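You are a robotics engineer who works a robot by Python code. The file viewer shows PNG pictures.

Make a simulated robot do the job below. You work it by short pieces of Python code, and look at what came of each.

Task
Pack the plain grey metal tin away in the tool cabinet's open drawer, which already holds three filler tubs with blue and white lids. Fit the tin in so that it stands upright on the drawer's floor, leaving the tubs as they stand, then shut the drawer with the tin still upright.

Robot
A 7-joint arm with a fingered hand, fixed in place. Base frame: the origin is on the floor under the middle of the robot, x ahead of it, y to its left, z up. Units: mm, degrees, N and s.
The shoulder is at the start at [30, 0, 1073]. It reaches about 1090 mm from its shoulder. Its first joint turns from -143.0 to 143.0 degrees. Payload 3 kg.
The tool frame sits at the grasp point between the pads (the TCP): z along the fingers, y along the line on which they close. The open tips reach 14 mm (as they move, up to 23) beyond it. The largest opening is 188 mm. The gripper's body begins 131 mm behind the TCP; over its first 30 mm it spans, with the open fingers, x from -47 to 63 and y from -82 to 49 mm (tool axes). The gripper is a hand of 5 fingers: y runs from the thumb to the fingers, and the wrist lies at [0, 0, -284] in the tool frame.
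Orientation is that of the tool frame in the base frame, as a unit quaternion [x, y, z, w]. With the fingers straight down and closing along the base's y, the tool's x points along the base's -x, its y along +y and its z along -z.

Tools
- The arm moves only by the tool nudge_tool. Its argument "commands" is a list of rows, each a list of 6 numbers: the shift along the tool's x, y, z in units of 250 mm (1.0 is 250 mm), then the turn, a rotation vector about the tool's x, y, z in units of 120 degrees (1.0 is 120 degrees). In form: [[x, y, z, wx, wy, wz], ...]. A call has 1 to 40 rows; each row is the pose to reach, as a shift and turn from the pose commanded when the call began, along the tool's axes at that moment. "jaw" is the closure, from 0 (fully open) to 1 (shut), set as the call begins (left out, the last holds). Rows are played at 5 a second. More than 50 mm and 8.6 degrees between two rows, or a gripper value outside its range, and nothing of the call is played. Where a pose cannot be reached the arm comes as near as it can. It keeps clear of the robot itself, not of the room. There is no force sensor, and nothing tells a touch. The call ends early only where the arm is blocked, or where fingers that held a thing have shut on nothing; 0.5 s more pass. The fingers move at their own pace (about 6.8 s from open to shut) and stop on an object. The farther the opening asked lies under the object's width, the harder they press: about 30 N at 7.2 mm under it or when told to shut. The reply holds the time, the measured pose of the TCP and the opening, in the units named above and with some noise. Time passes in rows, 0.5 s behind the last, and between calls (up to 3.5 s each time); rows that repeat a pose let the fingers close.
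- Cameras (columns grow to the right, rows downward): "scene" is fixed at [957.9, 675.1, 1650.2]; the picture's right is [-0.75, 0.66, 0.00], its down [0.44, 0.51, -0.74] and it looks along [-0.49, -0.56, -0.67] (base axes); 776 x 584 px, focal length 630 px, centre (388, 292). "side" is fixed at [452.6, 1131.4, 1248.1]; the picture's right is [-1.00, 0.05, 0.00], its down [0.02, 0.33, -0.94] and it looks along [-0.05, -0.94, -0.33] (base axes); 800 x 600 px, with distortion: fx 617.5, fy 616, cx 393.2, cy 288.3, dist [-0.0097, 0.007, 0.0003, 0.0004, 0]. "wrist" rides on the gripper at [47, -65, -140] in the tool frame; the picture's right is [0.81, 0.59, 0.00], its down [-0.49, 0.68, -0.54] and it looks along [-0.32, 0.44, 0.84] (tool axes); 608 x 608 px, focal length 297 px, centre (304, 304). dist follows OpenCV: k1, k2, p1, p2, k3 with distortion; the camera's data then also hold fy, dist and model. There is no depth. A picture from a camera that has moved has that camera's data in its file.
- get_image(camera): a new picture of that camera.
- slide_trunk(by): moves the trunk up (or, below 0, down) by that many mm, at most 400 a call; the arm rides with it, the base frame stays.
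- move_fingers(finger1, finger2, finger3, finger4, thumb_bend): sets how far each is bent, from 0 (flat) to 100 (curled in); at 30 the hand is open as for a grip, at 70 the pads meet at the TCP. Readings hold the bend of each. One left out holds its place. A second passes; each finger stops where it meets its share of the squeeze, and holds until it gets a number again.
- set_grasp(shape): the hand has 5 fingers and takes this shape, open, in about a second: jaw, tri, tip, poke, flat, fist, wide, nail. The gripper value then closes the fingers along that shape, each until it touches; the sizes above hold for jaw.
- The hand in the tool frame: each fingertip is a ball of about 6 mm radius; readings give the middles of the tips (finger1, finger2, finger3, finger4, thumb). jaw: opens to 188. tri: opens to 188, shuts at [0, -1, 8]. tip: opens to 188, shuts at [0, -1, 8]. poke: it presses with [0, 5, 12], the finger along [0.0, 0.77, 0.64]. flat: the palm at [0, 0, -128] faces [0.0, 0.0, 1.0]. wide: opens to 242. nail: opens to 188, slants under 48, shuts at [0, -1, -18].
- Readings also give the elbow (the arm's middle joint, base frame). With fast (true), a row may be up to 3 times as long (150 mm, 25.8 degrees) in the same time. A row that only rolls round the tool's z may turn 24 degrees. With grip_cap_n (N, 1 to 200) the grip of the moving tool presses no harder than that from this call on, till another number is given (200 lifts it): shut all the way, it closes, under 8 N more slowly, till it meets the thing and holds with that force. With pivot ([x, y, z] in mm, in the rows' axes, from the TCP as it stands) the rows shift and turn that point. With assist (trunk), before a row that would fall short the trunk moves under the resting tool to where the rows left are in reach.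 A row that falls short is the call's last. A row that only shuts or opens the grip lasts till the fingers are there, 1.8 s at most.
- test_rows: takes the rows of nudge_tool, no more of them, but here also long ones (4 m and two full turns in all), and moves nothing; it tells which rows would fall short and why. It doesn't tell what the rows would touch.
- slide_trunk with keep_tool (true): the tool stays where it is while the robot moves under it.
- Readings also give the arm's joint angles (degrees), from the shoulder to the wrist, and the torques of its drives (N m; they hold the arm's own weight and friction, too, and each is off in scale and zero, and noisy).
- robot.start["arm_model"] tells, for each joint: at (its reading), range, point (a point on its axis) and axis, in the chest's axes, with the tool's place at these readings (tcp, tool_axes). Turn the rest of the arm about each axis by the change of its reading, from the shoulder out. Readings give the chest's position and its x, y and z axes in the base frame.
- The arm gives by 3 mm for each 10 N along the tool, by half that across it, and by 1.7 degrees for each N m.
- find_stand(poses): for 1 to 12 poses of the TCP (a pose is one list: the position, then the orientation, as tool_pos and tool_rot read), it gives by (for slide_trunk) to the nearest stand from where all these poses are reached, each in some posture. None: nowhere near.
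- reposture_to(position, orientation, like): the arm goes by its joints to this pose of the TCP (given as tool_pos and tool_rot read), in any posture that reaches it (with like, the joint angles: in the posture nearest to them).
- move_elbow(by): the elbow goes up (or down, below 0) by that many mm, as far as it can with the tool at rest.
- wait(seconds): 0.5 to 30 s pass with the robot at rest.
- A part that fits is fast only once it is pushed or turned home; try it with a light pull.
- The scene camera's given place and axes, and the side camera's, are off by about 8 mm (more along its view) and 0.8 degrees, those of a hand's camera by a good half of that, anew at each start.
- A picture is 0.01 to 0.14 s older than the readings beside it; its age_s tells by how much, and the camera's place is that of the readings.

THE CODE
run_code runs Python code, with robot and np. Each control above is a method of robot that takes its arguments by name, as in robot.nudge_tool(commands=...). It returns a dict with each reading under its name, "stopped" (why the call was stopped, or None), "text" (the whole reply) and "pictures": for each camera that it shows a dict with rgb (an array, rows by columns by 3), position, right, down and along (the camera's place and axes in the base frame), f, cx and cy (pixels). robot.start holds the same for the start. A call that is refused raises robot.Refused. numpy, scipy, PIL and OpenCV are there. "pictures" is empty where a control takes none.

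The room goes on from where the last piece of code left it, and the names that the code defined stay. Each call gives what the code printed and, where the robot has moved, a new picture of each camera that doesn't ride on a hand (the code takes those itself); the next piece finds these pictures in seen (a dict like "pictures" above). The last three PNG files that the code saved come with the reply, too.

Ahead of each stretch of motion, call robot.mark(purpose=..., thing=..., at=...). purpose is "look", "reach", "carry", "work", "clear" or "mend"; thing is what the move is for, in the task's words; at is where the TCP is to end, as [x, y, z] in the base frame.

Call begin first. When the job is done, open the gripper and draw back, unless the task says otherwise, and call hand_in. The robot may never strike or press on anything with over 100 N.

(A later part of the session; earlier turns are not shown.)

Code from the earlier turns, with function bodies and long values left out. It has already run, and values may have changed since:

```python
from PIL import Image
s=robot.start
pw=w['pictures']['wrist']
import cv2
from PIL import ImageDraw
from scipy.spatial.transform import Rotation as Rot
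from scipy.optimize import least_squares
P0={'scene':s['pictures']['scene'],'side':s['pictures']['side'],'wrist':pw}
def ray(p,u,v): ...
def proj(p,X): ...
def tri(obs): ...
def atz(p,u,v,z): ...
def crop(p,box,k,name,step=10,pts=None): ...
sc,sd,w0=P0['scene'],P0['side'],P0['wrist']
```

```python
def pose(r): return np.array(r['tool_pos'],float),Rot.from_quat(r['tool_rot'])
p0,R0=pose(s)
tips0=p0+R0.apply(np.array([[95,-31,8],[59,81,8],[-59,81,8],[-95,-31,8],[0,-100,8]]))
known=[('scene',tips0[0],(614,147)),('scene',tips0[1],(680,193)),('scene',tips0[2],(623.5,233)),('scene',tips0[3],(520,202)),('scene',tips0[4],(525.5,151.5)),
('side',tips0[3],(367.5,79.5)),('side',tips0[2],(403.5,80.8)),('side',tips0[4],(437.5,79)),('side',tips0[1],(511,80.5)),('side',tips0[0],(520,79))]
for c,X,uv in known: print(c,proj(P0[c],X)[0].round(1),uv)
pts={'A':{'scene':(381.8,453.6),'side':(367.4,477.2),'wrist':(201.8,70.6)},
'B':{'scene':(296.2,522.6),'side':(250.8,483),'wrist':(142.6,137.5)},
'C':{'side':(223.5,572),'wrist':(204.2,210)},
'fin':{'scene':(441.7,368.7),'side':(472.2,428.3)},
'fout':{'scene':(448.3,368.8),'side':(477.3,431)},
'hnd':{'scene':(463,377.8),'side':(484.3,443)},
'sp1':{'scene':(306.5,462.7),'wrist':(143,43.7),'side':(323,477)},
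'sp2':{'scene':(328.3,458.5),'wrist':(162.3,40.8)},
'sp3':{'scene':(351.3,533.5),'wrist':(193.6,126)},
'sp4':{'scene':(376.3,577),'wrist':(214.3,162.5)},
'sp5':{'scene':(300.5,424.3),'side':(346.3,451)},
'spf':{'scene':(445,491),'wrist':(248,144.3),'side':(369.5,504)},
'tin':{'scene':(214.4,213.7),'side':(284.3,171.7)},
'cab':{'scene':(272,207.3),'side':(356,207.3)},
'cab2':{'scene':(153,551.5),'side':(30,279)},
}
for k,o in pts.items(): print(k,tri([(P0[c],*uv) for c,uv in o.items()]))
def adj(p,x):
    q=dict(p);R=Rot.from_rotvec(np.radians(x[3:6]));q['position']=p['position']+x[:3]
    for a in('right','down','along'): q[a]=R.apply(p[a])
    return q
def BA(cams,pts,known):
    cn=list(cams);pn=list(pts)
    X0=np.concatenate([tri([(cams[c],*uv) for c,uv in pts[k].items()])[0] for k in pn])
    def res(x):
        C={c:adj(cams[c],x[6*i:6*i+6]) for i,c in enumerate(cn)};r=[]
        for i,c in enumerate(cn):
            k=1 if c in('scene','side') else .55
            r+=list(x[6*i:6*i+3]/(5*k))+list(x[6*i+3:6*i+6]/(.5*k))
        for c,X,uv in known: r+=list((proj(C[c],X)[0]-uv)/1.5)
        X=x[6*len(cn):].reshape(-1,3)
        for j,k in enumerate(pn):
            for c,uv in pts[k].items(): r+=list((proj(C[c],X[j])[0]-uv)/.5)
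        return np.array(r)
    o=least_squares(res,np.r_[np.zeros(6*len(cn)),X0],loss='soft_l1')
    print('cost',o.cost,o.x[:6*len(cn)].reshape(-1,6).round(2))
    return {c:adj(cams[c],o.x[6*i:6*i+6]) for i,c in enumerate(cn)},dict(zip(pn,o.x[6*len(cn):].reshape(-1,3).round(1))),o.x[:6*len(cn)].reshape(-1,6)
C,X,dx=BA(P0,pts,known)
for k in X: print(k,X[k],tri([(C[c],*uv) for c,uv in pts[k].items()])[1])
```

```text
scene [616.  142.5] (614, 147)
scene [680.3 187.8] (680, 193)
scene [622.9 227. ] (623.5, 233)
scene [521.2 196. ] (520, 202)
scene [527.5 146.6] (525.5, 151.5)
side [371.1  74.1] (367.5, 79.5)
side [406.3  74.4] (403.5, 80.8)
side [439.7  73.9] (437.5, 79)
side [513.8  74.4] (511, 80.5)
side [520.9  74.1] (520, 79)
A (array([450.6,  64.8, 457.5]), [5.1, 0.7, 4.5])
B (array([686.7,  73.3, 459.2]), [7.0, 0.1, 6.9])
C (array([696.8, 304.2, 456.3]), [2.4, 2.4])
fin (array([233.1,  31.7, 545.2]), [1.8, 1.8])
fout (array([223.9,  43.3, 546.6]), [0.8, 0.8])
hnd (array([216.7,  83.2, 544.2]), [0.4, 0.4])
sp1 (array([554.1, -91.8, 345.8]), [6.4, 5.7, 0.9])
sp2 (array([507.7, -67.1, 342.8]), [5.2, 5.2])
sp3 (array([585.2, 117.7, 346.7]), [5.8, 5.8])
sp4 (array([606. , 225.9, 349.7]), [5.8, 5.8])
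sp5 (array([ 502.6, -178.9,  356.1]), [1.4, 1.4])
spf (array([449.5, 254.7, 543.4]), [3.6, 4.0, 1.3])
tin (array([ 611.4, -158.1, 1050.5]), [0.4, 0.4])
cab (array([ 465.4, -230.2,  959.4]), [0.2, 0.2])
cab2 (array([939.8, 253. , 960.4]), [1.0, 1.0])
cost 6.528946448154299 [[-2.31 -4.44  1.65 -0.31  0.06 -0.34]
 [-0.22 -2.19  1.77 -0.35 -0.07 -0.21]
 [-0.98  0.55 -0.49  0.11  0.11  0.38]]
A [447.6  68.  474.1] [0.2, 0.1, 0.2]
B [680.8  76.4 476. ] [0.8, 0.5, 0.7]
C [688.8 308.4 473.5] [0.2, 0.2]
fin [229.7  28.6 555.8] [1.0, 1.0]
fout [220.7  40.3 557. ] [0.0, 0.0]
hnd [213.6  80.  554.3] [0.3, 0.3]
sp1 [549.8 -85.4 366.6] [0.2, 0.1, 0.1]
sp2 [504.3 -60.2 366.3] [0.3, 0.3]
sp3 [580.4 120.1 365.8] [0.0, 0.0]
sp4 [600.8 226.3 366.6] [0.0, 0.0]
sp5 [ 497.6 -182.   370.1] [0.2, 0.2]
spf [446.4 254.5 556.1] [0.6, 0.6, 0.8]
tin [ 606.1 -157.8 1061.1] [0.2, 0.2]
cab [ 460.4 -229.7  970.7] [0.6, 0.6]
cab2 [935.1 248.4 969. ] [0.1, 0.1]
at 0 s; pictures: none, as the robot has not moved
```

```python
sc,sd,w0=C['scene'],C['side'],C['wrist']
U=X['cab2']-X['cab'];U[2]=0;U/=np.linalg.norm(U);N=np.array([-U[1],U[0],0]);Z=np.array([0,0,1.])
print(U,np.degrees(np.arctan2(U[1],U[0])))
def un(p): p=np.array(p,float);return np.array([p@U,p@N,p[2]]).round(1)
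def B(u,n,z): return u*U+n*N+z*Z
for k in X: print(k,un(X[k]))
print('back floor corner',un(atz(sd,334.5,437.3,366.5)),'far back',un(atz(w0,130,215,366.5)))
print('front far end',un(atz(w0,240,259.5,556)),un(atz(w0,244.3,259.8,556)),un(atz(w0,256,254.3,553)))
print('tin rim',[np.linalg.norm(atz(sc,u,v,1061.1)-X['tin']).round(1) for u,v in[(191.3,216),(237.5,210.5),(218,200.7),(210,226.7)]])
for z in(950,955,960,965): print(z,np.linalg.norm((atz(sc,222,273.5,z)-X['tin'])[:2]))
print('lid r',np.linalg.norm(atz(sc,355.3,454,472)-X['A']))
# table on the robot's left
print('table corner',[ (z,atz(sc,700,294,z),un(atz(sc,700,294,z))) for z in(700,800,900)])
def Rtool(yaw=0,tilt=0):
    # yaw about base z from the start orientation, then fingers tilted toward -N
    return Rot.from_rotvec(-U*np.radians(tilt))*Rot.from_euler('z',yaw,degrees=True)*Rot.from_quat([0,1,0,0])
print(Rtool(0,60).apply([0,0,1]),-N)
def PL(p,R): return [float(a) for a in p]+[float(a) for a in R.as_quat()]
def fs(ps):
    try: return robot.find_stand(poses=ps)['text']
    except robot.Refused as e: return 'REF '+str(e)
print(fs([PL([606,-158,1130],Rtool()),PL([606,-158,1030],Rtool())]))
print(fs([PL(B(534,-262,438),Rtool())]))
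print(fs([PL([606,-158,1130],Rtool()),PL([606,-158,1030],Rtool()),PL(B(534,-262,438),Rtool())]))
for t in(30,45,60,75,90):
  for z in(545,450):
    print(t,z,fs([PL(B(500,n,z),Rtool(0,t)) for n in(-60,-200,-350,-480)]))
```

```text
[0.70457903 0.70962552 0.        ] 45.2044551044141
A [ 363.6 -269.7  474.1]
B [ 533.9 -429.3  476. ]
C [ 704.2 -271.5  473.5]
fin [ 182.1 -142.9  555.8]
fout [ 184.1 -128.2  557. ]
hnd [207.3 -95.2 554.3]
sp1 [ 326.8 -450.3  366.6]
sp2 [ 312.6 -400.3  366.3]
sp3 [ 494.2 -327.2  365.8]
sp4 [ 583.9 -266.9  366.6]
sp5 [ 221.4 -481.3  370.1]
spf [ 495.1 -137.5  556.1]
tin [ 315.1 -541.3 1061.1]
cab [ 161.4 -488.6  970.7]
cab2 [ 835.1 -488.6  969. ]
back floor corner [ 195.  -551.7  366.5] far back [ 796.3 -552.9  366.5]
front far end [ 811.7 -143.5  556. ] [ 810.6 -130.5  556. ] [788.2 -96.9 553. ]
tin rim [np.float64(36.8), np.float64(37.1), np.float64(37.6), np.float64(36.4)]
950 20.41200627082011
955 26.093102536877428
960 31.997656164162983
965 37.96103265191822
lid r 57.614060783805186
table corner [(700, array([-266. ,  341.7,  700. ]), array([ 55.1, 429.5, 700. ])), (800, array([-137.7,  376.3,  800. ]), array([170. , 362.8, 800. ])), (900, array([ -9.3, 410.9, 900. ]), array([285. , 296.1, 900. ]))]
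[ 0.61455373 -0.61018334 -0.5       ] [ 0.70962552 -0.70457903 -0.        ]
by: 100.0
by: None
by: None
30 545 by: -100.0
30 450 by: None
45 545 by: None
45 450 by: None
60 545 by: None
60 450 by: None
75 545 by: None
75 450 by: None
90 545 by: None
90 450 by: None
at 0 s; pictures: scene, side
```

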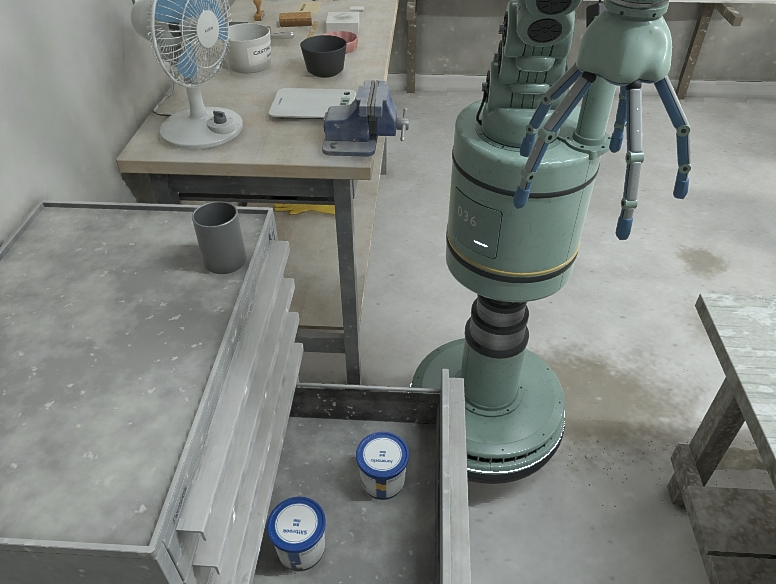

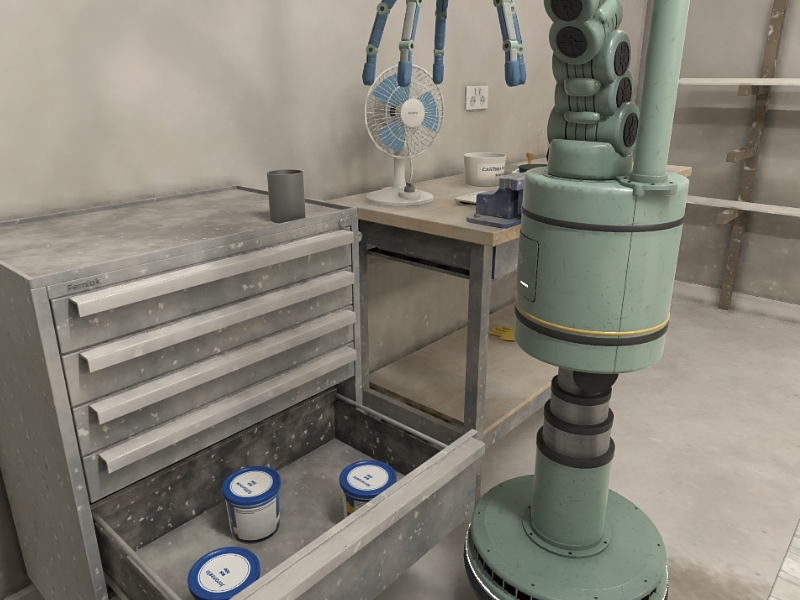

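```python
def row(pc,Rc,p,R):
    return [float(a) for a in np.r_[Rc.inv().apply(np.array(p,float)-pc)/250,np.degrees((Rc.inv()*R).as_rotvec())/120]]
def tr(ps,pc=None,Rc=None):
    pc=p0 if pc is None else pc;Rc=R0 if Rc is None else Rc
    try: return robot.test_rows(commands=[row(pc,Rc,p,R) for p,R in ps])
    except robot.Refused as e: return {'text':'REF '+str(e)}
r=tr([([606,-158,1130],Rtool()),([606,-158,1030],Rtool())]);print({k:v for k,v in r.items() if k!='pictures'})
print(tr([(B(534,-262,438),Rtool())])['text'])
for u,n in[(534,-262),(500,-240),(280,-400),(300,-420),(400,-400),(260,-360),(250,-200)]:
    print(u,n,B(u,n,0).round(),[ (z,fs([PL(B(u,n,z),Rtool())])) for z in(430,445,460,480,520)])
```

```text
{'stopped': None, 'text': 'every row is in reach\nfingertips at the last pose, as now bent (base frame): [[510.0, -191.0, 1022.0], [546.0, -79.0, 1022.0], [664.0, -79.0, 1022.0], [700.0, -191.0, 1022.0], [605.0, -260.0, 1023.0]]', 'every row is in reach': '', 'fingertips at the last pose, as now bent (base frame)': [[510.0, -191.0, 1022.0], [546.0, -79.0, 1022.0], [664.0, -79.0, 1022.0], [700.0, -191.0, 1022.0], [605.0, -260.0, 1023.0]]}
would fall short: row 1 (row 1: joint 2 at its end (1 is at the shoulder); short by 141.0 mm and 0.0 degrees; no clear posture reaches the last pose from here; with assist the robot looks for a place from which the rows are in reach)
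fingertips at the last pose, as now bent (base frame): [[467.0, 160.0, 430.0], [503.0, 272.0, 429.0], [621.0, 272.0, 429.0], [657.0, 160.0, 430.0], [562.0, 91.0, 430.0]]
534 -262 [562. 194.   0.] [(430, 'by: None'), (445, 'by: None'), (460, 'by: None'), (480, 'by: None'), (520, 'by: -100.0')]
500 -240 [523. 186.   0.] [(430, 'by: None'), (445, 'by: None'), (460, 'by: -100.0'), (480, 'by: -100.0'), (520, 'by: -100.0')]
280 -400 [481. -83.   0.] [(430, 'by: -100.0'), (445, 'by: -100.0'), (460, 'by: -100.0'), (480, 'by: -100.0'), (520, 'by: 0.0')]
300 -420 [509. -83.   0.] [(430, 'by: -100.0'), (445, 'by: -100.0'), (460, 'by: -100.0'), (480, 'by: -100.0'), (520, 'by: -100.0')]
400 -400 [566.   2.   0.] [(430, 'by: None'), (445, 'by: None'), (460, 'by: None'), (480, 'by: -100.0'), (520, 'by: -100.0')]
260 -360 [439. -69.   0.] [(430, 'by: -100.0'), (445, 'by: -100.0'), (460, 'by: -100.0'), (480, 'by: -100.0'), (520, 'by: 0.0')]
250 -200 [318.  36.   0.] [(430, 'by: -100.0'), (445, 'by: -100.0'), (460, 'by: -100.0'), (480, 'by: 0.0'), (520, 'by: 0.0')]
at 0 s; pictures: scene, side
```

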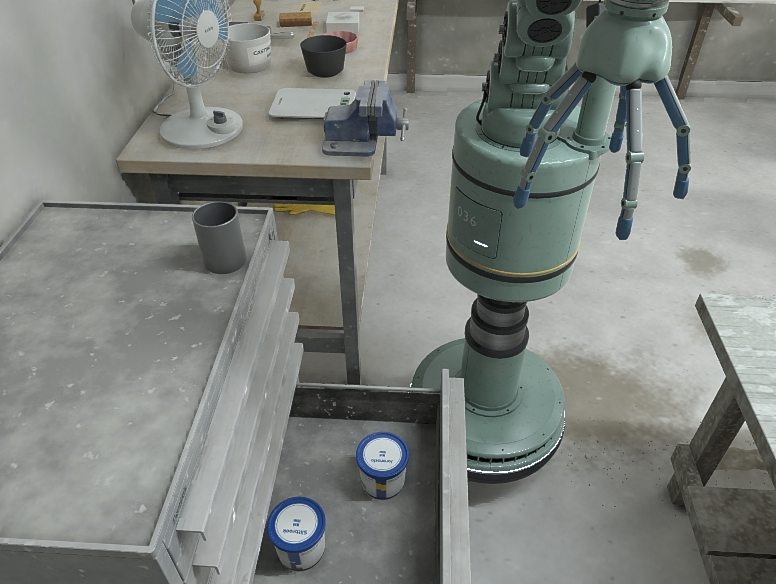

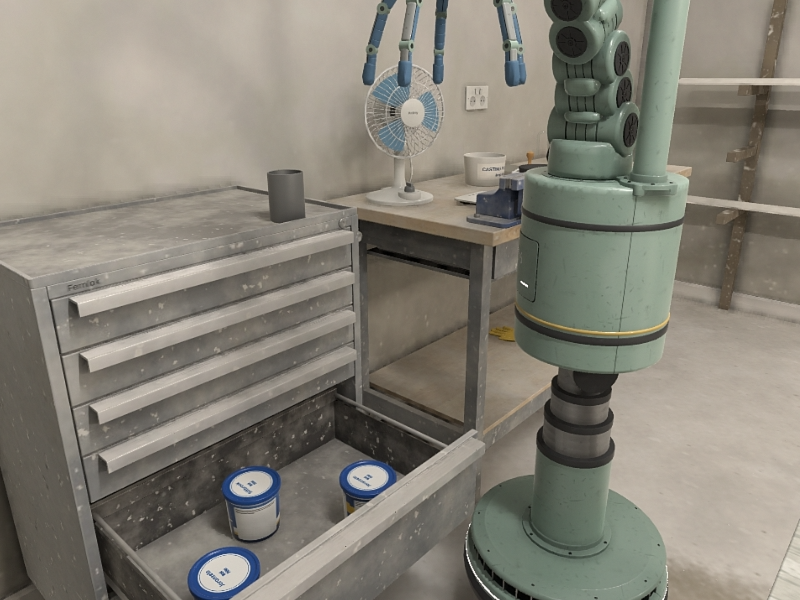

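```python
def short(t): return t.split('\nfingertips')[0][:230]
D=175
for u,n in[(534,-262),(520,-255),(510,-245)]:
  for z in(440,425,410,395):
    print(u,n,z,short(tr([(B(u,n,900),Rtool()),(B(u,n,z+D),Rtool())])['text']))
for u in(350,420,500):
 for t in(20,30,45,60):
  for z in(545,470):
    print(u,t,z,short(tr([(B(u,-60,900),Rtool())]+[(B(u,n,z+D),Rtool(0,t)) for n in(-50,-200,-350,-455 if z>500 else -480)])['text']))
```

```text
534 -262 440 every row is in reach
534 -262 425 every row is in reach
534 -262 410 would fall short: row 2 (row 2: joint 2 at its end (1 is at the shoulder); short by 13.0 mm and 0.0 degrees; the last pose is in reach with the trunk moved by -50.0 mm; with assist the robot looks for a place from which the rows a
534 -262 395 would fall short: row 2 (row 2: joint 2 at its end (1 is at the shoulder); short by 26.0 mm and 0.0 degrees; the last pose is in reach with the trunk moved by -50.0 mm; with assist the robot looks for a place from which the rows a
520 -255 440 every row is in reach
520 -255 425 every row is in reach
520 -255 410 every row is in reach
520 -255 395 would fall short: row 2 (row 2: joint 2 at its end (1 is at the shoulder); short by 11.0 mm and 0.0 degrees; the last pose is in reach with the trunk moved by -50.0 mm; with assist the robot looks for a place from which the rows a
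510 -245 440 every row is in reach
510 -245 425 every row is in reach
510 -245 410 every row is in reach
510 -245 395 every row is in reach
350 20 545 every row is in reach
350 20 470 every row is in reach
350 30 545 every row is in reach
350 30 470 every row is in reach
350 45 545 every row is in reach
350 45 470 every row is in reach
350 60 545 every row is in reach
350 60 470 would fall short: row 2, 3 (row 2: joint 2 at its end (1 is at the shoulder); short by 6.0 mm and 1.0 degrees; another posture of the arm reaches the last pose; with assist the robot looks for a place from which the rows are in re
420 20 545 every row is in reach
420 20 470 every row is in reach
420 30 545 every row is in reach
420 30 470 every row is in reach
420 45 545 every row is in reach
420 45 470 every row is in reach
420 60 545 every row is in reach
420 60 470 would fall short: row 2, 3, 4, 5 (row 2: joint 2 at its end (1 is at the shoulder); short by 17.0 mm and 4.0 degrees; the last pose is in reach with the trunk moved by -50.0 mm; with assist the robot looks for a place from which t
500 20 545 every row is in reach
500 20 470 would fall short: row 5 (row 5: joint 2 at its end (1 is at the shoulder); short by 6.0 mm and 0.0 degrees; the last pose is in reach with the trunk moved by -50.0 mm; with assist the robot looks for a place from which the rows ar
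500 30 545 every row is in reach
500 30 470 every row is in reach
500 45 545 every row is in reach
500 45 470 would fall short: row 5 (row 5: joint 2 at its end (1 is at the shoulder); short by 29.0 mm and 0.0 degrees; the last pose is in reach with the trunk moved by -50.0 mm; with assist the robot looks for a place from which the rows a
500 60 545 would fall short: row 2 (row 2: joint 2 at its end (1 is at the shoulder); short by 5.0 mm and 1.0 degrees; another posture of the arm reaches the last pose; with assist the robot looks for a place from which the rows are in reach
500 60 470 would fall short: row 2, 3, 4, 5 (row 2: joint 2 at its end (1 is at the shoulder); short by 36.0 mm and 8.0 degrees; the last pose is in reach with the trunk moved by -100.0 mm; with assist the robot looks for a place from which
at 0 s; pictures: scene, side
```

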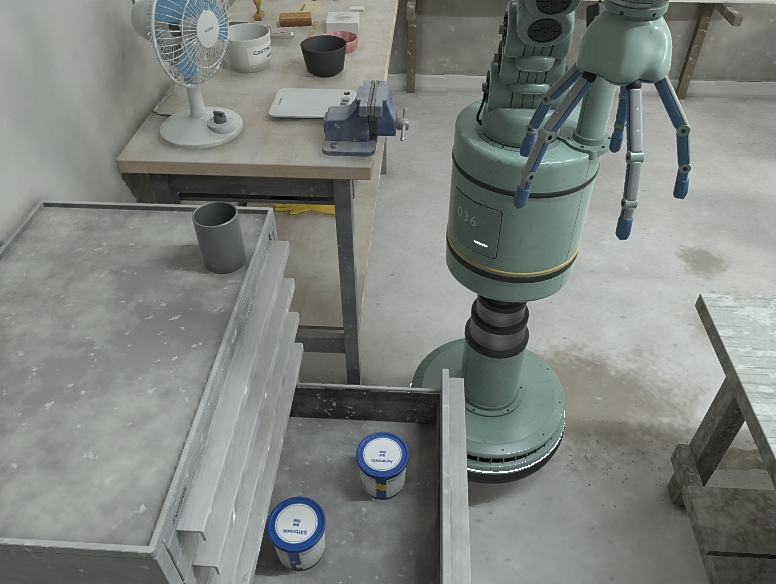

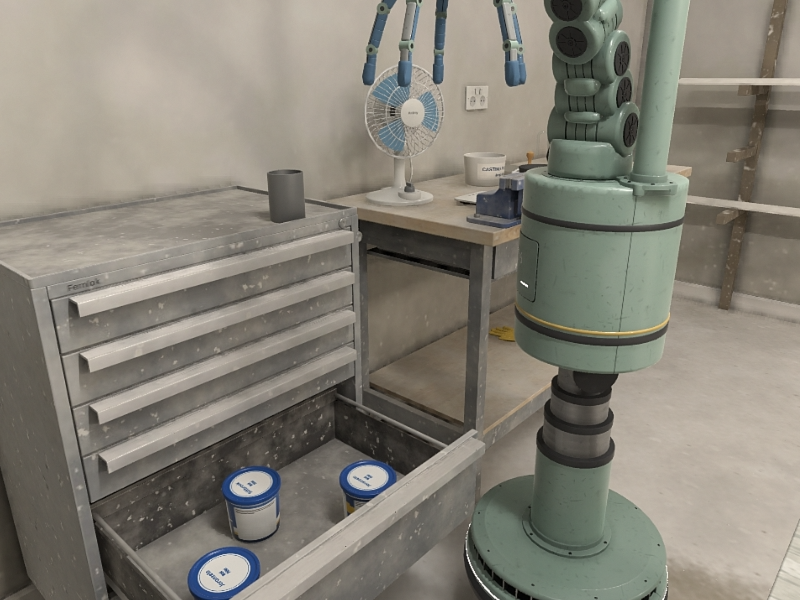

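```python
from scipy.spatial.transform import Slerp
from math import comb
cmd={'p':np.array([343.4,342.2,1251.4]),'R':Rtool()}
def bez(ctrl,n=400):
    c=np.array(ctrl,float);k=len(c)-1;t=np.linspace(0,1,n)[:,None]
    return sum(comb(k,i)*t**i*(1-t)**(k-i)*c[i] for i in range(k+1))
def timing(L,vmax,ramp=3):
    n=1
    while True:
        w=np.array([min(1,(i+1)/(ramp+1),(n-i)/(ramp+1)) for i in range(n)])
        if w.sum()*vmax>=L: return np.cumsum(w)/w.sum()
        n+=1
def plan(curve,R1=None,vmax=42,ramp=3,rwin=(0,1)):
    R1=cmd['R'] if R1 is None else R1
    d=np.r_[0,np.cumsum(np.linalg.norm(np.diff(curve,axis=0),axis=1))]
    f=timing(d[-1],vmax,ramp)
    sl=Slerp([0,1],Rot.concatenate([cmd['R'],R1]))
    return [(np.array([np.interp(a*d[-1],d,curve[:,j]) for j in range(3)]),sl(float(np.clip((a-rwin[0])/(rwin[1]-rwin[0]),0,1)))) for a in f]
def test(ps): return tr(ps,cmd['p'],cmd['R'])['text']
def go(ps,**kw):
    r=robot.nudge_tool(commands=[row(cmd['p'],cmd['R'],p,R) for p,R in ps],**kw)
    cmd['p'],cmd['R']=np.array(ps[-1][0],float),ps[-1][1]
    p,R=pose(r);print(r['text']);print('stopped',r['stopped'],'err',(p-cmd['p']).round(1),np.degrees((R*cmd['R'].inv()).as_rotvec()).round(2),'un',un(p))
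    return r
def wrist(name='w.png'):
    p=robot.get_image(camera='wrist')['pictures']['wrist']
    Image.fromarray(p['rgb']).resize((1216,1216),Image.LANCZOS).save(name);return p
hov=np.array([607,-158,1112.])
ps=plan(bez([cmd['p'],[520,10,1230],[607,-158,1200],hov]))
t=test(ps);print(len(ps),t)
if t.startswith('every'):
    robot.mark(purpose='reach',thing='plain grey metal tin',at=[607,-158,1036])
    r=go(ps,jaw=0.3)
    w1=wrist()
```

```text
18 would fall short: row 14, 15, 16, 17 (row 14: joint 6 at its end (1 is at the shoulder); short by 7.0 mm and 0.0 degrees; another posture of the arm reaches the last pose; with assist the robot looks for a place from which the rows are in reach)
fingertips at the last pose, as now bent (base frame): [[512.0, -189.0, 1104.0], [548.0, -77.0, 1104.0], [666.0, -77.0, 1104.0], [702.0, -189.0, 1104.0], [607.0, -258.0, 1104.0]]
at 0 s; pictures: scene, side
```

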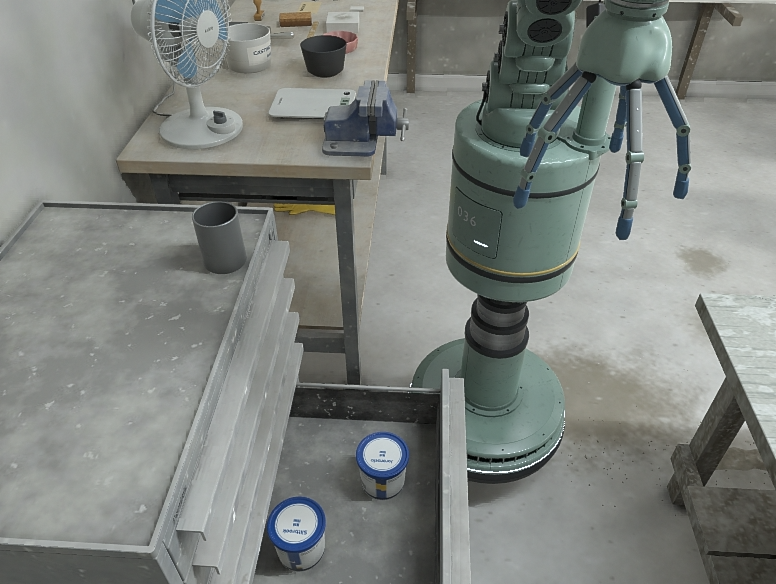

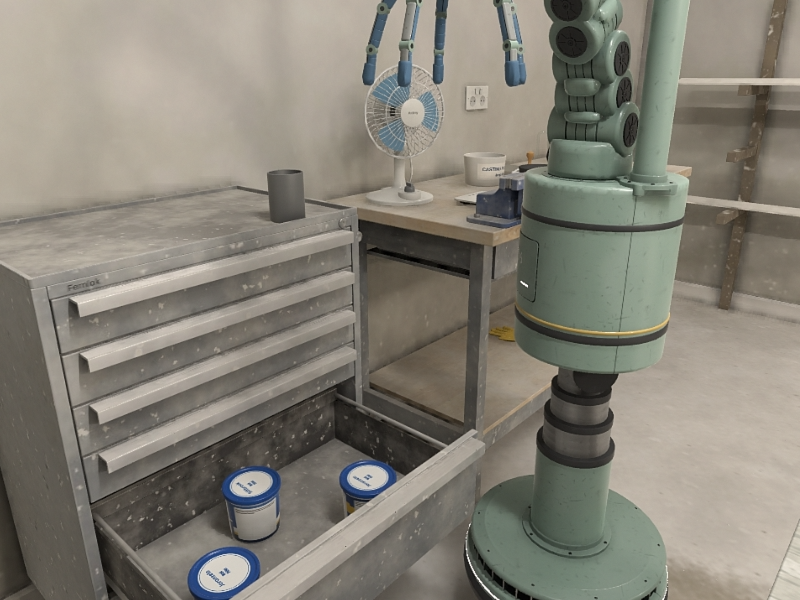

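```python
hov=np.array([607,-158,1104.])
ps=plan(bez([cmd['p'],[470,120,1170],[580,-110,1125],hov]))
t=test(ps);print(len(ps),t)
if t.startswith('every'):
    robot.mark(purpose='reach',thing='plain grey metal tin',at=[607,-158,1036])
    r=go(ps,jaw=0.3)
    w1=wrist()
```

```text
17 every row is in reach
fingertips at the last pose, as now bent (base frame): [[512.0, -189.0, 1096.0], [548.0, -77.0, 1096.0], [666.0, -77.0, 1096.0], [702.0, -189.0, 1096.0], [607.0, -258.0, 1096.0]]
t: 4.0
tool_pos: [607.8, -158.6, 1103.9]
tool_rot: [-0.001, 1.0, 0.001, 0.0]
opening: 132.3
shape: jaw
bend: [42.0, 42.0, 42.0, 42.0, 42.0]
fingertips: [[68.0, -21.4, 7.2], [42.4, 58.0, 6.9], [-41.8, 58.1, 7.7], [-68.5, -22.4, 8.0], [-0.3, -71.9, 8.1]]
joint angles: [0.8, 22.7, 8.8, -1.5, -7.3, 38.9, -110.5]
joint torques: [-1.0, -15.45, -2.99, -5.17, 0.15, -0.01, 0.08]
elbow: [416.4, -90.4, 1396.3]
joints allow a turn about the tool's z of: [280.0, -70.0]
trunk travel left (down, up): [-181.0, 309.0]
chest position: [0.2, 0.9, 1157.7]
chest axes: [[1.0, -0.0001, 0.0001], [0.0001, 1.0, 0.0], [-0.0001, 0.0, 1.0]]
stopped None err [ 0.8 -0.6 -0.1] [0.11 0.   0.11] un [ 315.7 -543.1 1103.9]
at 4 s; pictures: scene, side, w.png
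```

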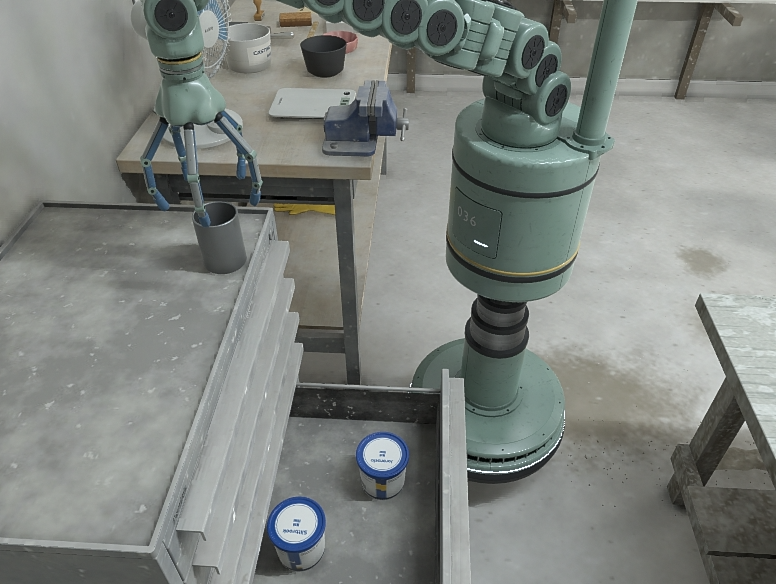

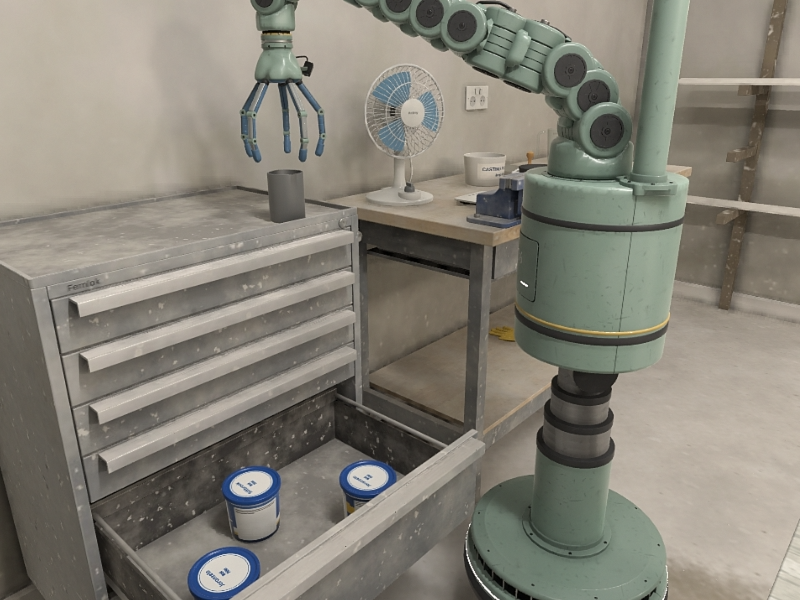

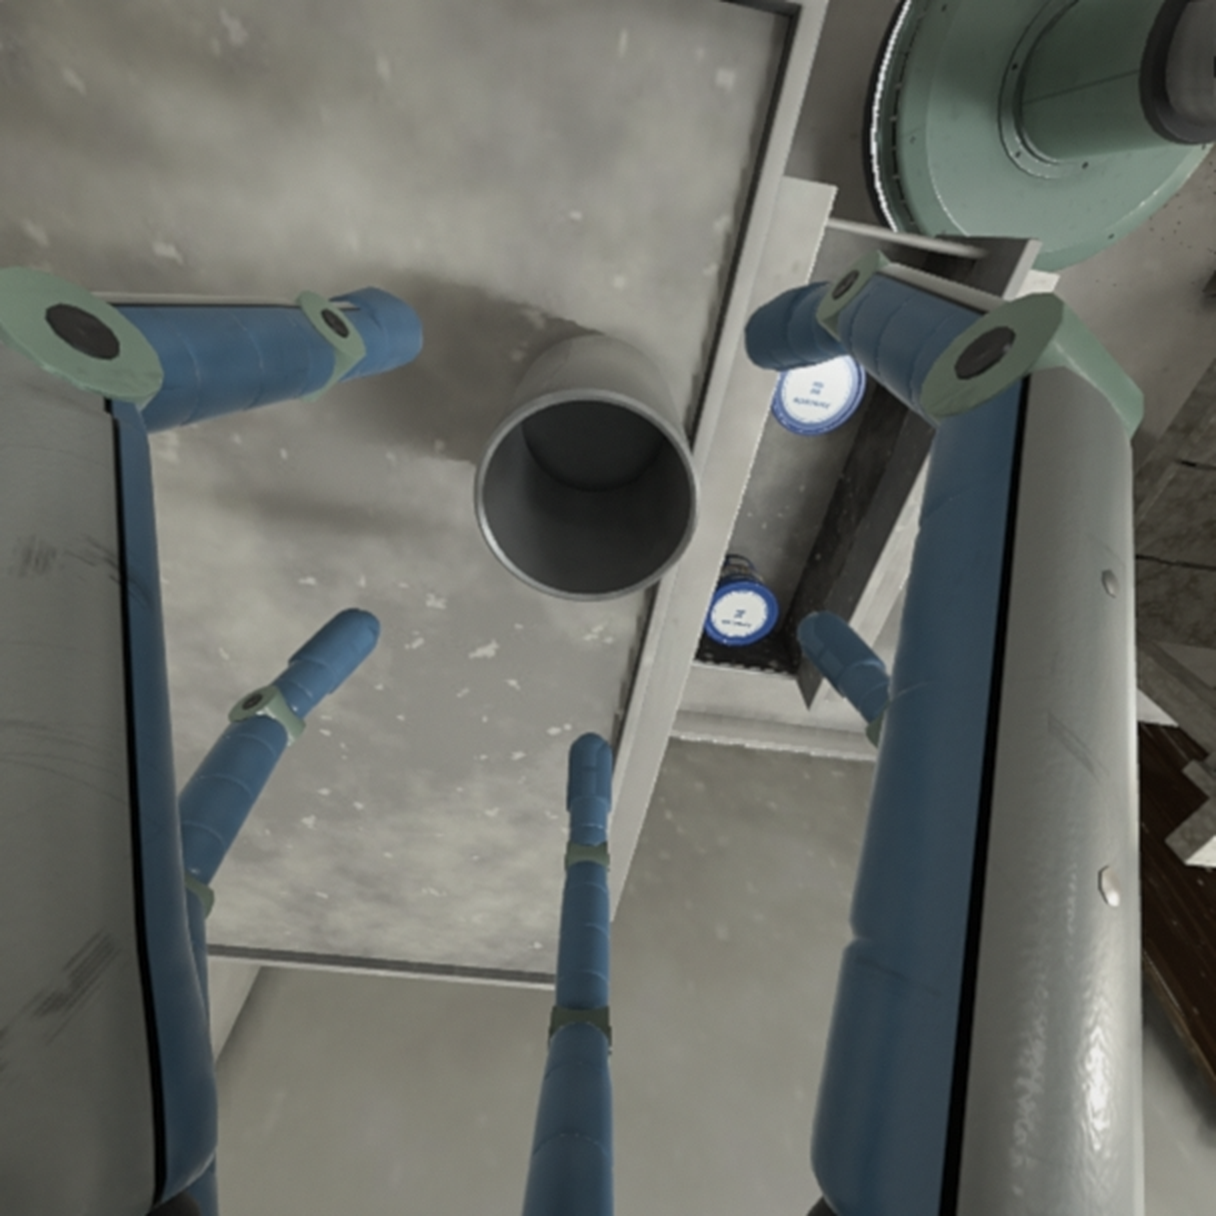

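```python
r1=r;S1=dict(seen)
p1,R1=pose(r1)
ang=np.radians([-18,54,126,198,-90]);tipsT=np.c_[71.7*np.cos(ang),71.7*np.sin(ang),np.full(5,7.7)]
tips1=p1+R1.apply(tipsT)
crop(w1,(140,120,460,420),4,'a.png',20,proj(w1,tips1))
crop(S1['scene'],(130,130,280,280),7,'b.png',10,proj(C['scene'],tips1))
crop(S1['side'],(225,100,345,230),8,'c.png',10,proj(C['side'],tips1))
print(proj(w1,tips1).round(1),proj(C['scene'],tips1).round(1),proj(C['side'],tips1).round(1))
```

```text
[[391.3 169.8]
 [413.6 312.9]
 [301.8 371.5]
 [189.  313.4]
 [208.5 170.3]] [[238.8 175.1]
 [251.4 200.9]
 [203.7 221.6]
 [163.2 205.8]
 [187.4 177.8]] [[316.7 152.8]
 [300.8 157.8]
 [257.3 158.2]
 [250.4 153.5]
 [286.2 150.4]]
at 4 s; pictures: a.png, b.png, c.png
```

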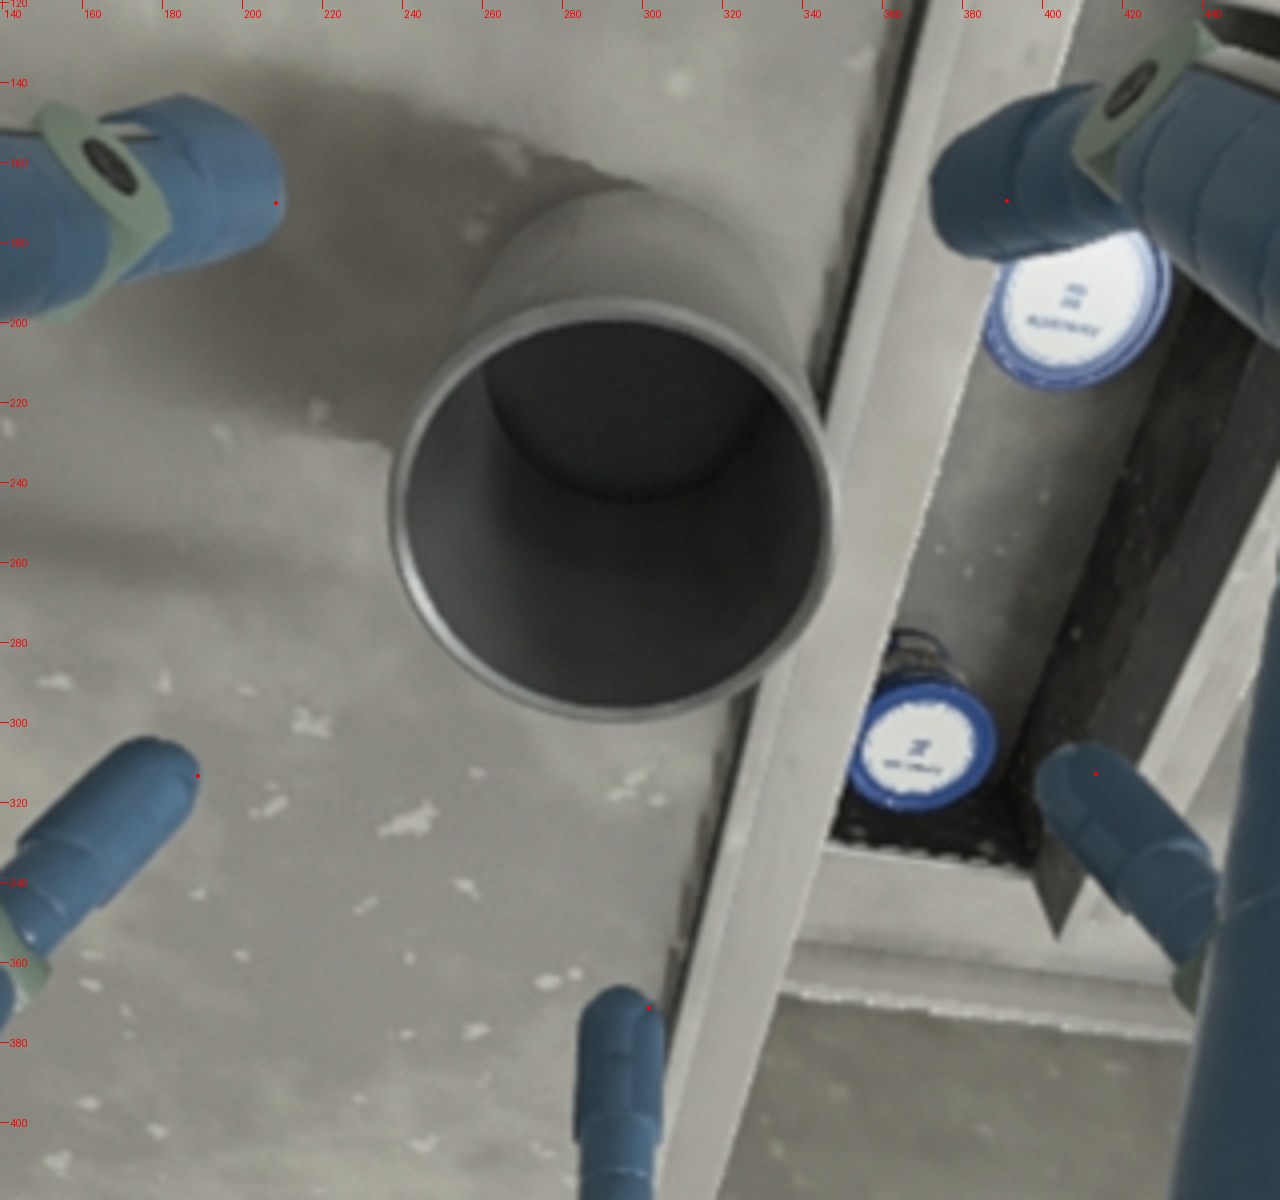

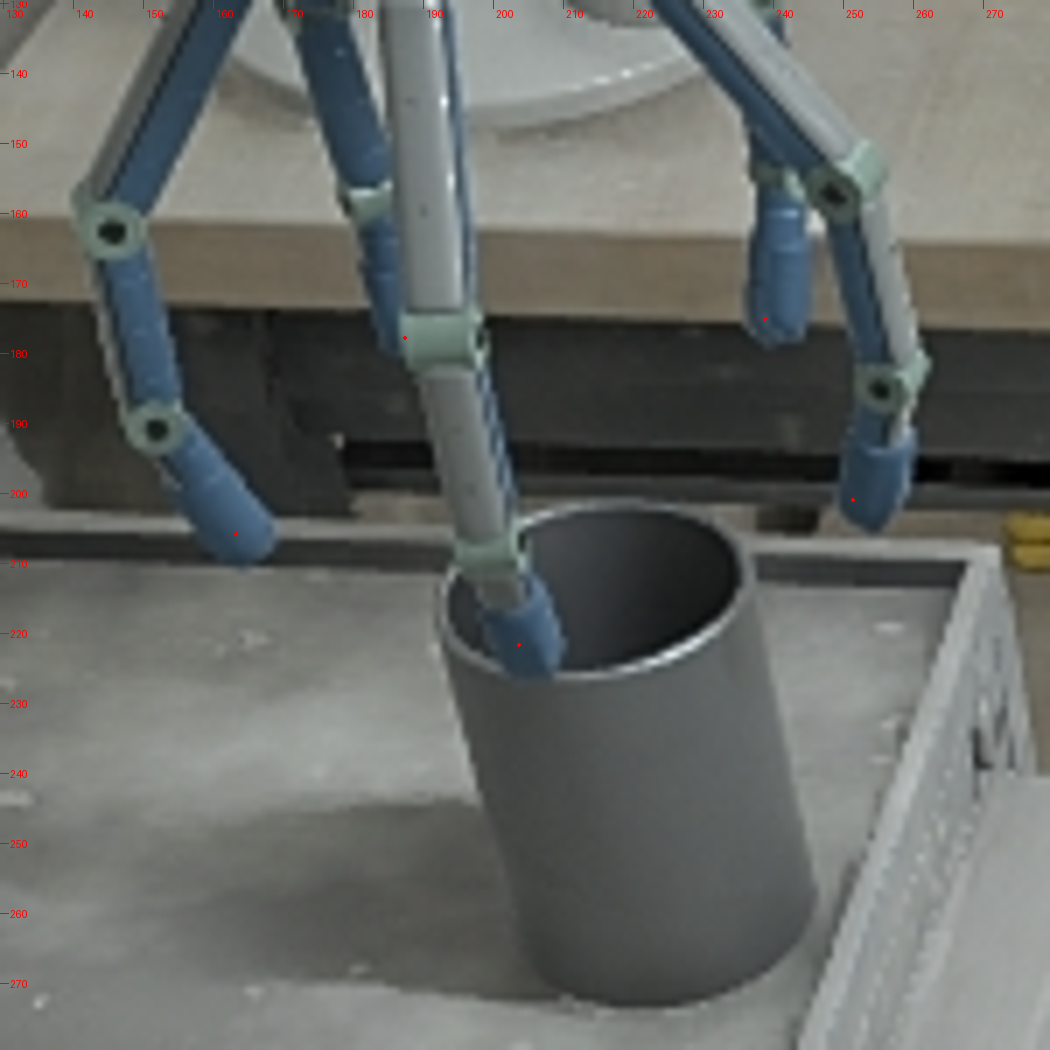

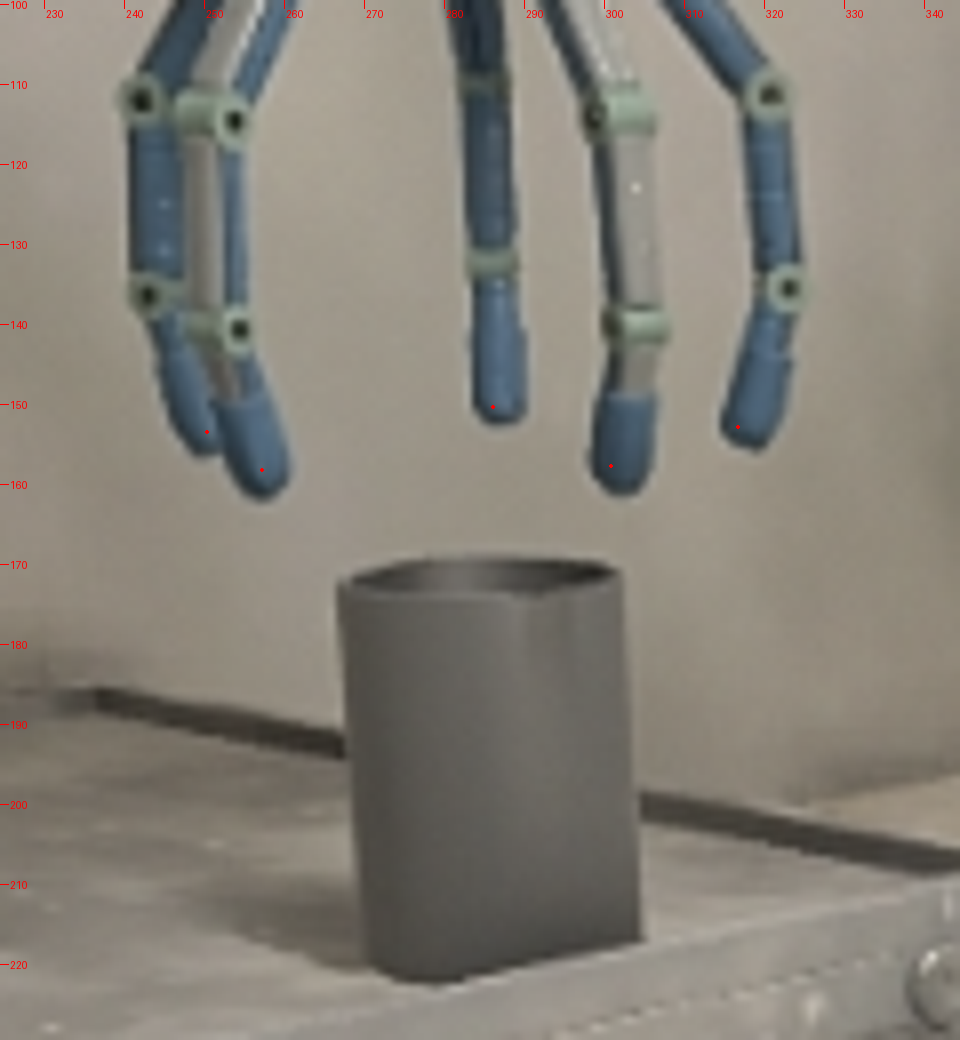

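```python
def adjc(p,x):
    M=np.c_[p['right'],p['down'],p['along']]
    return adj(p,np.r_[M@x[:3],M@x[3:6]])
cams={'scene':P0['scene'],'side':P0['side'],'wrist':P0['wrist'],'w1':w1}
grp=lambda c:{'scene':0,'side':1}.get(c,2)
known2=known+[('w1',tips1[i],uv) for i,uv in enumerate([(385,168),(407.5,314),(294.5,373.5),(179.5,312.5),(198,165)])]
known2+=[('scene',tips1[i],uv) for i,uv in enumerate([(240.3,175),(253.5,201.5),(205,222.5),(164,206)])]
known2+=[('side',tips1[i],uv) for i,uv in enumerate([(317.5,152.6),(302.2,158.3),(257.2,159),(250.3,153.7),(287,149.7)])]
pts['A']['w1']=(408,193.5);pts['C']['w1']=(369.6,306.3)
rim={'w1':[(236.3,248),(348.8,250),(293,193.5),(292,300.3),(251.5,284),(333,286)],'scene':[(191.3,216),(237.5,210.5),(218,200.7),(210,226.7)]}
def BA2():
    pn=list(pts);X0=np.concatenate([tri([(cams[c],*uv) for c,uv in pts[k].items()])[0] for k in pn])
    def res(x):
        Cc={c:adjc(cams[c],x[6*grp(c):6*grp(c)+6]) for c in cams};r=[]
        for i,k in enumerate((1,1,.6)): r+=list(x[6*i:6*i+3]/(5*k))+list(x[6*i+3:6*i+6]/(.5*k))
        for c,Xk,uv in known2: r+=list((proj(Cc[c],Xk)[0]-uv)/(1. if grp(c)<2 else 2.))
        Xx=x[19:].reshape(-1,3)
        for j,k in enumerate(pn):
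            for c,uv in pts[k].items(): r+=list((proj(Cc[c],Xx[j])[0]-uv)/.6)
        T=Xx[pn.index('tin')]
        for c in rim:
            for uv in rim[c]:
                o,d=ray(Cc[c],*uv);q=o+d*(T[2]-o[2])/d[2];r.append((np.linalg.norm(q-T)-x[18])/.7)
        return np.array(r)
    o=least_squares(res,np.r_[np.zeros(18),37,X0],loss='soft_l1')
    print(o.cost,o.x[:18].reshape(3,6).round(2),'radius',o.x[18])
    return o.x[:18].reshape(3,6),dict(zip(pn,o.x[19:].reshape(-1,3).round(1)))
cal,X=BA2()
def K(p,c): return adjc(p,cal[grp(c)])
for k in X: print(k,X[k],un(X[k]))
for z in(950,955,960,965): print(z,np.linalg.norm((atz(K(P0['scene'],'scene'),222,273.5,z)-X['tin'])[:2]).round(1),np.linalg.norm((atz(K(w1,'w'),296,166,z)-X['tin'])[:2]).round(1))
```

```text
15.498515947690754 [[-0.33 -4.73  0.3   0.25  0.02  0.34]
 [ 1.77 -2.77  1.68  0.33  0.02  0.21]
 [ 4.49 -0.14  3.29 -0.    0.03 -0.39]] radius 36.99913443403005
A [449.7  68.5 475.2] [ 365.5 -270.9  475.2]
B [683.2  76.  476. ] [ 535.3 -431.3  476. ]
C [690.1 309.  474.6] [ 705.5 -272.   474.6]
fin [231.5  27.2 555.1] [ 182.4 -145.1  555.1]
fout [222.4  38.9 556.3] [ 184.3 -130.4  556.3]
hnd [215.3  78.6 553.6] [207.5 -97.4 553.6]
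sp1 [552.5 -86.3 366.3] [ 328.  -452.9  366.3]
sp2 [507.1 -60.8 366.6] [ 314.1 -402.7  366.6]
sp3 [583.  119.6 366.1] [ 495.6 -329.4  366.1]
sp4 [603.3 225.9 366.8] [ 585.4 -269.   366.8]
sp5 [ 500.3 -183.6  369.4] [ 222.2 -484.4  369.4]
spf [448.1 254.4 556.3] [ 496.3 -138.7  556.3]
tin [ 607.5 -160.4 1061. ] [ 314.2 -544.1 1061. ]
cab [ 462.1 -231.6  970.6] [ 161.2 -491.1  970.6]
cab2 [936.8 248.5 969.5] [ 836.4 -489.7  969.5]
950 21.5 35.9
955 27.2 36.7
960 33.1 37.4
965 39.2 38.0
at 4 s; pictures: none, as the robot has not moved
```

```python
G=np.array([607.3,-160.2,1036.])
ps=plan(bez([cmd['p'],G]),vmax=22,ramp=2)
r=go(ps,jaw=0.47)
r=go([(G,cmd['R'])],jaw=1.0,grip_cap_n=20)
w2=wrist()
```

```text
t: 5.6
tool_pos: [606.7, -161.2, 1036.3]
tool_rot: [-0.001, 1.0, 0.001, 0.0]
opening: 99.2
shape: jaw
bend: [49.0, 49.0, 49.0, 49.0, 49.0]
fingertips: [[53.5, -17.2, 6.0], [33.0, 44.7, 7.9], [-32.1, 45.2, 7.5], [-52.4, -16.8, 6.8], [-0.1, -56.1, 8.0]]
joint angles: [5.0, 21.0, 6.9, 5.4, -6.3, 31.6, -107.8]
joint torques: [-0.5, -16.24, -2.97, -2.79, 0.3, -0.34, 0.01]
elbow: [413.5, -100.5, 1388.5]
joints allow a turn about the tool's z of: [290.0, -70.0]
trunk travel left (down, up): [-181.0, 309.0]
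chest position: [0.1, 0.9, 1157.5]
chest axes: [[1.0, 0.0, 0.0002], [0.0, 1.0, 0.0], [-0.0002, 0.0, 1.0]]
stopped None err [-0.6 -1.   0.3] [0.11 0.   0.11] un [ 313.1 -544.1 1036.3]
t: 7.5
tool_pos: [606.7, -160.7, 1035.1]
tool_rot: [-0.001, 1.0, 0.001, 0.0]
opening: 67.9
shape: jaw
bend: [56.0, 56.0, 56.0, 56.0, 55.0]
fingertips: [[37.5, -11.8, 6.7], [22.9, 31.5, 6.7], [-22.2, 31.7, 7.2], [-38.7, -12.5, 7.9], [-0.3, -39.5, 7.0]]
joint angles: [5.0, 20.9, 6.9, 5.5, -6.3, 31.5, -107.8]
joint torques: [-0.93, -18.92, -3.32, -5.48, 0.37, -0.51, 0.03]
elbow: [414.8, -98.2, 1389.4]
joints allow a turn about the tool's z of: [290.0, -70.0]
trunk travel left (down, up): [-181.0, 309.0]
chest position: [0.3, 0.9, 1157.5]
chest axes: [[1.0, 0.0, 0.0], [0.0, 1.0, 0.0], [0.0, 0.0, 1.0]]
stopped None err [-0.6 -0.5 -0.9] [0.11 0.   0.11] un [ 313.4 -543.8 1035.1]
at 8 s; pictures: scene, side, w.png
```

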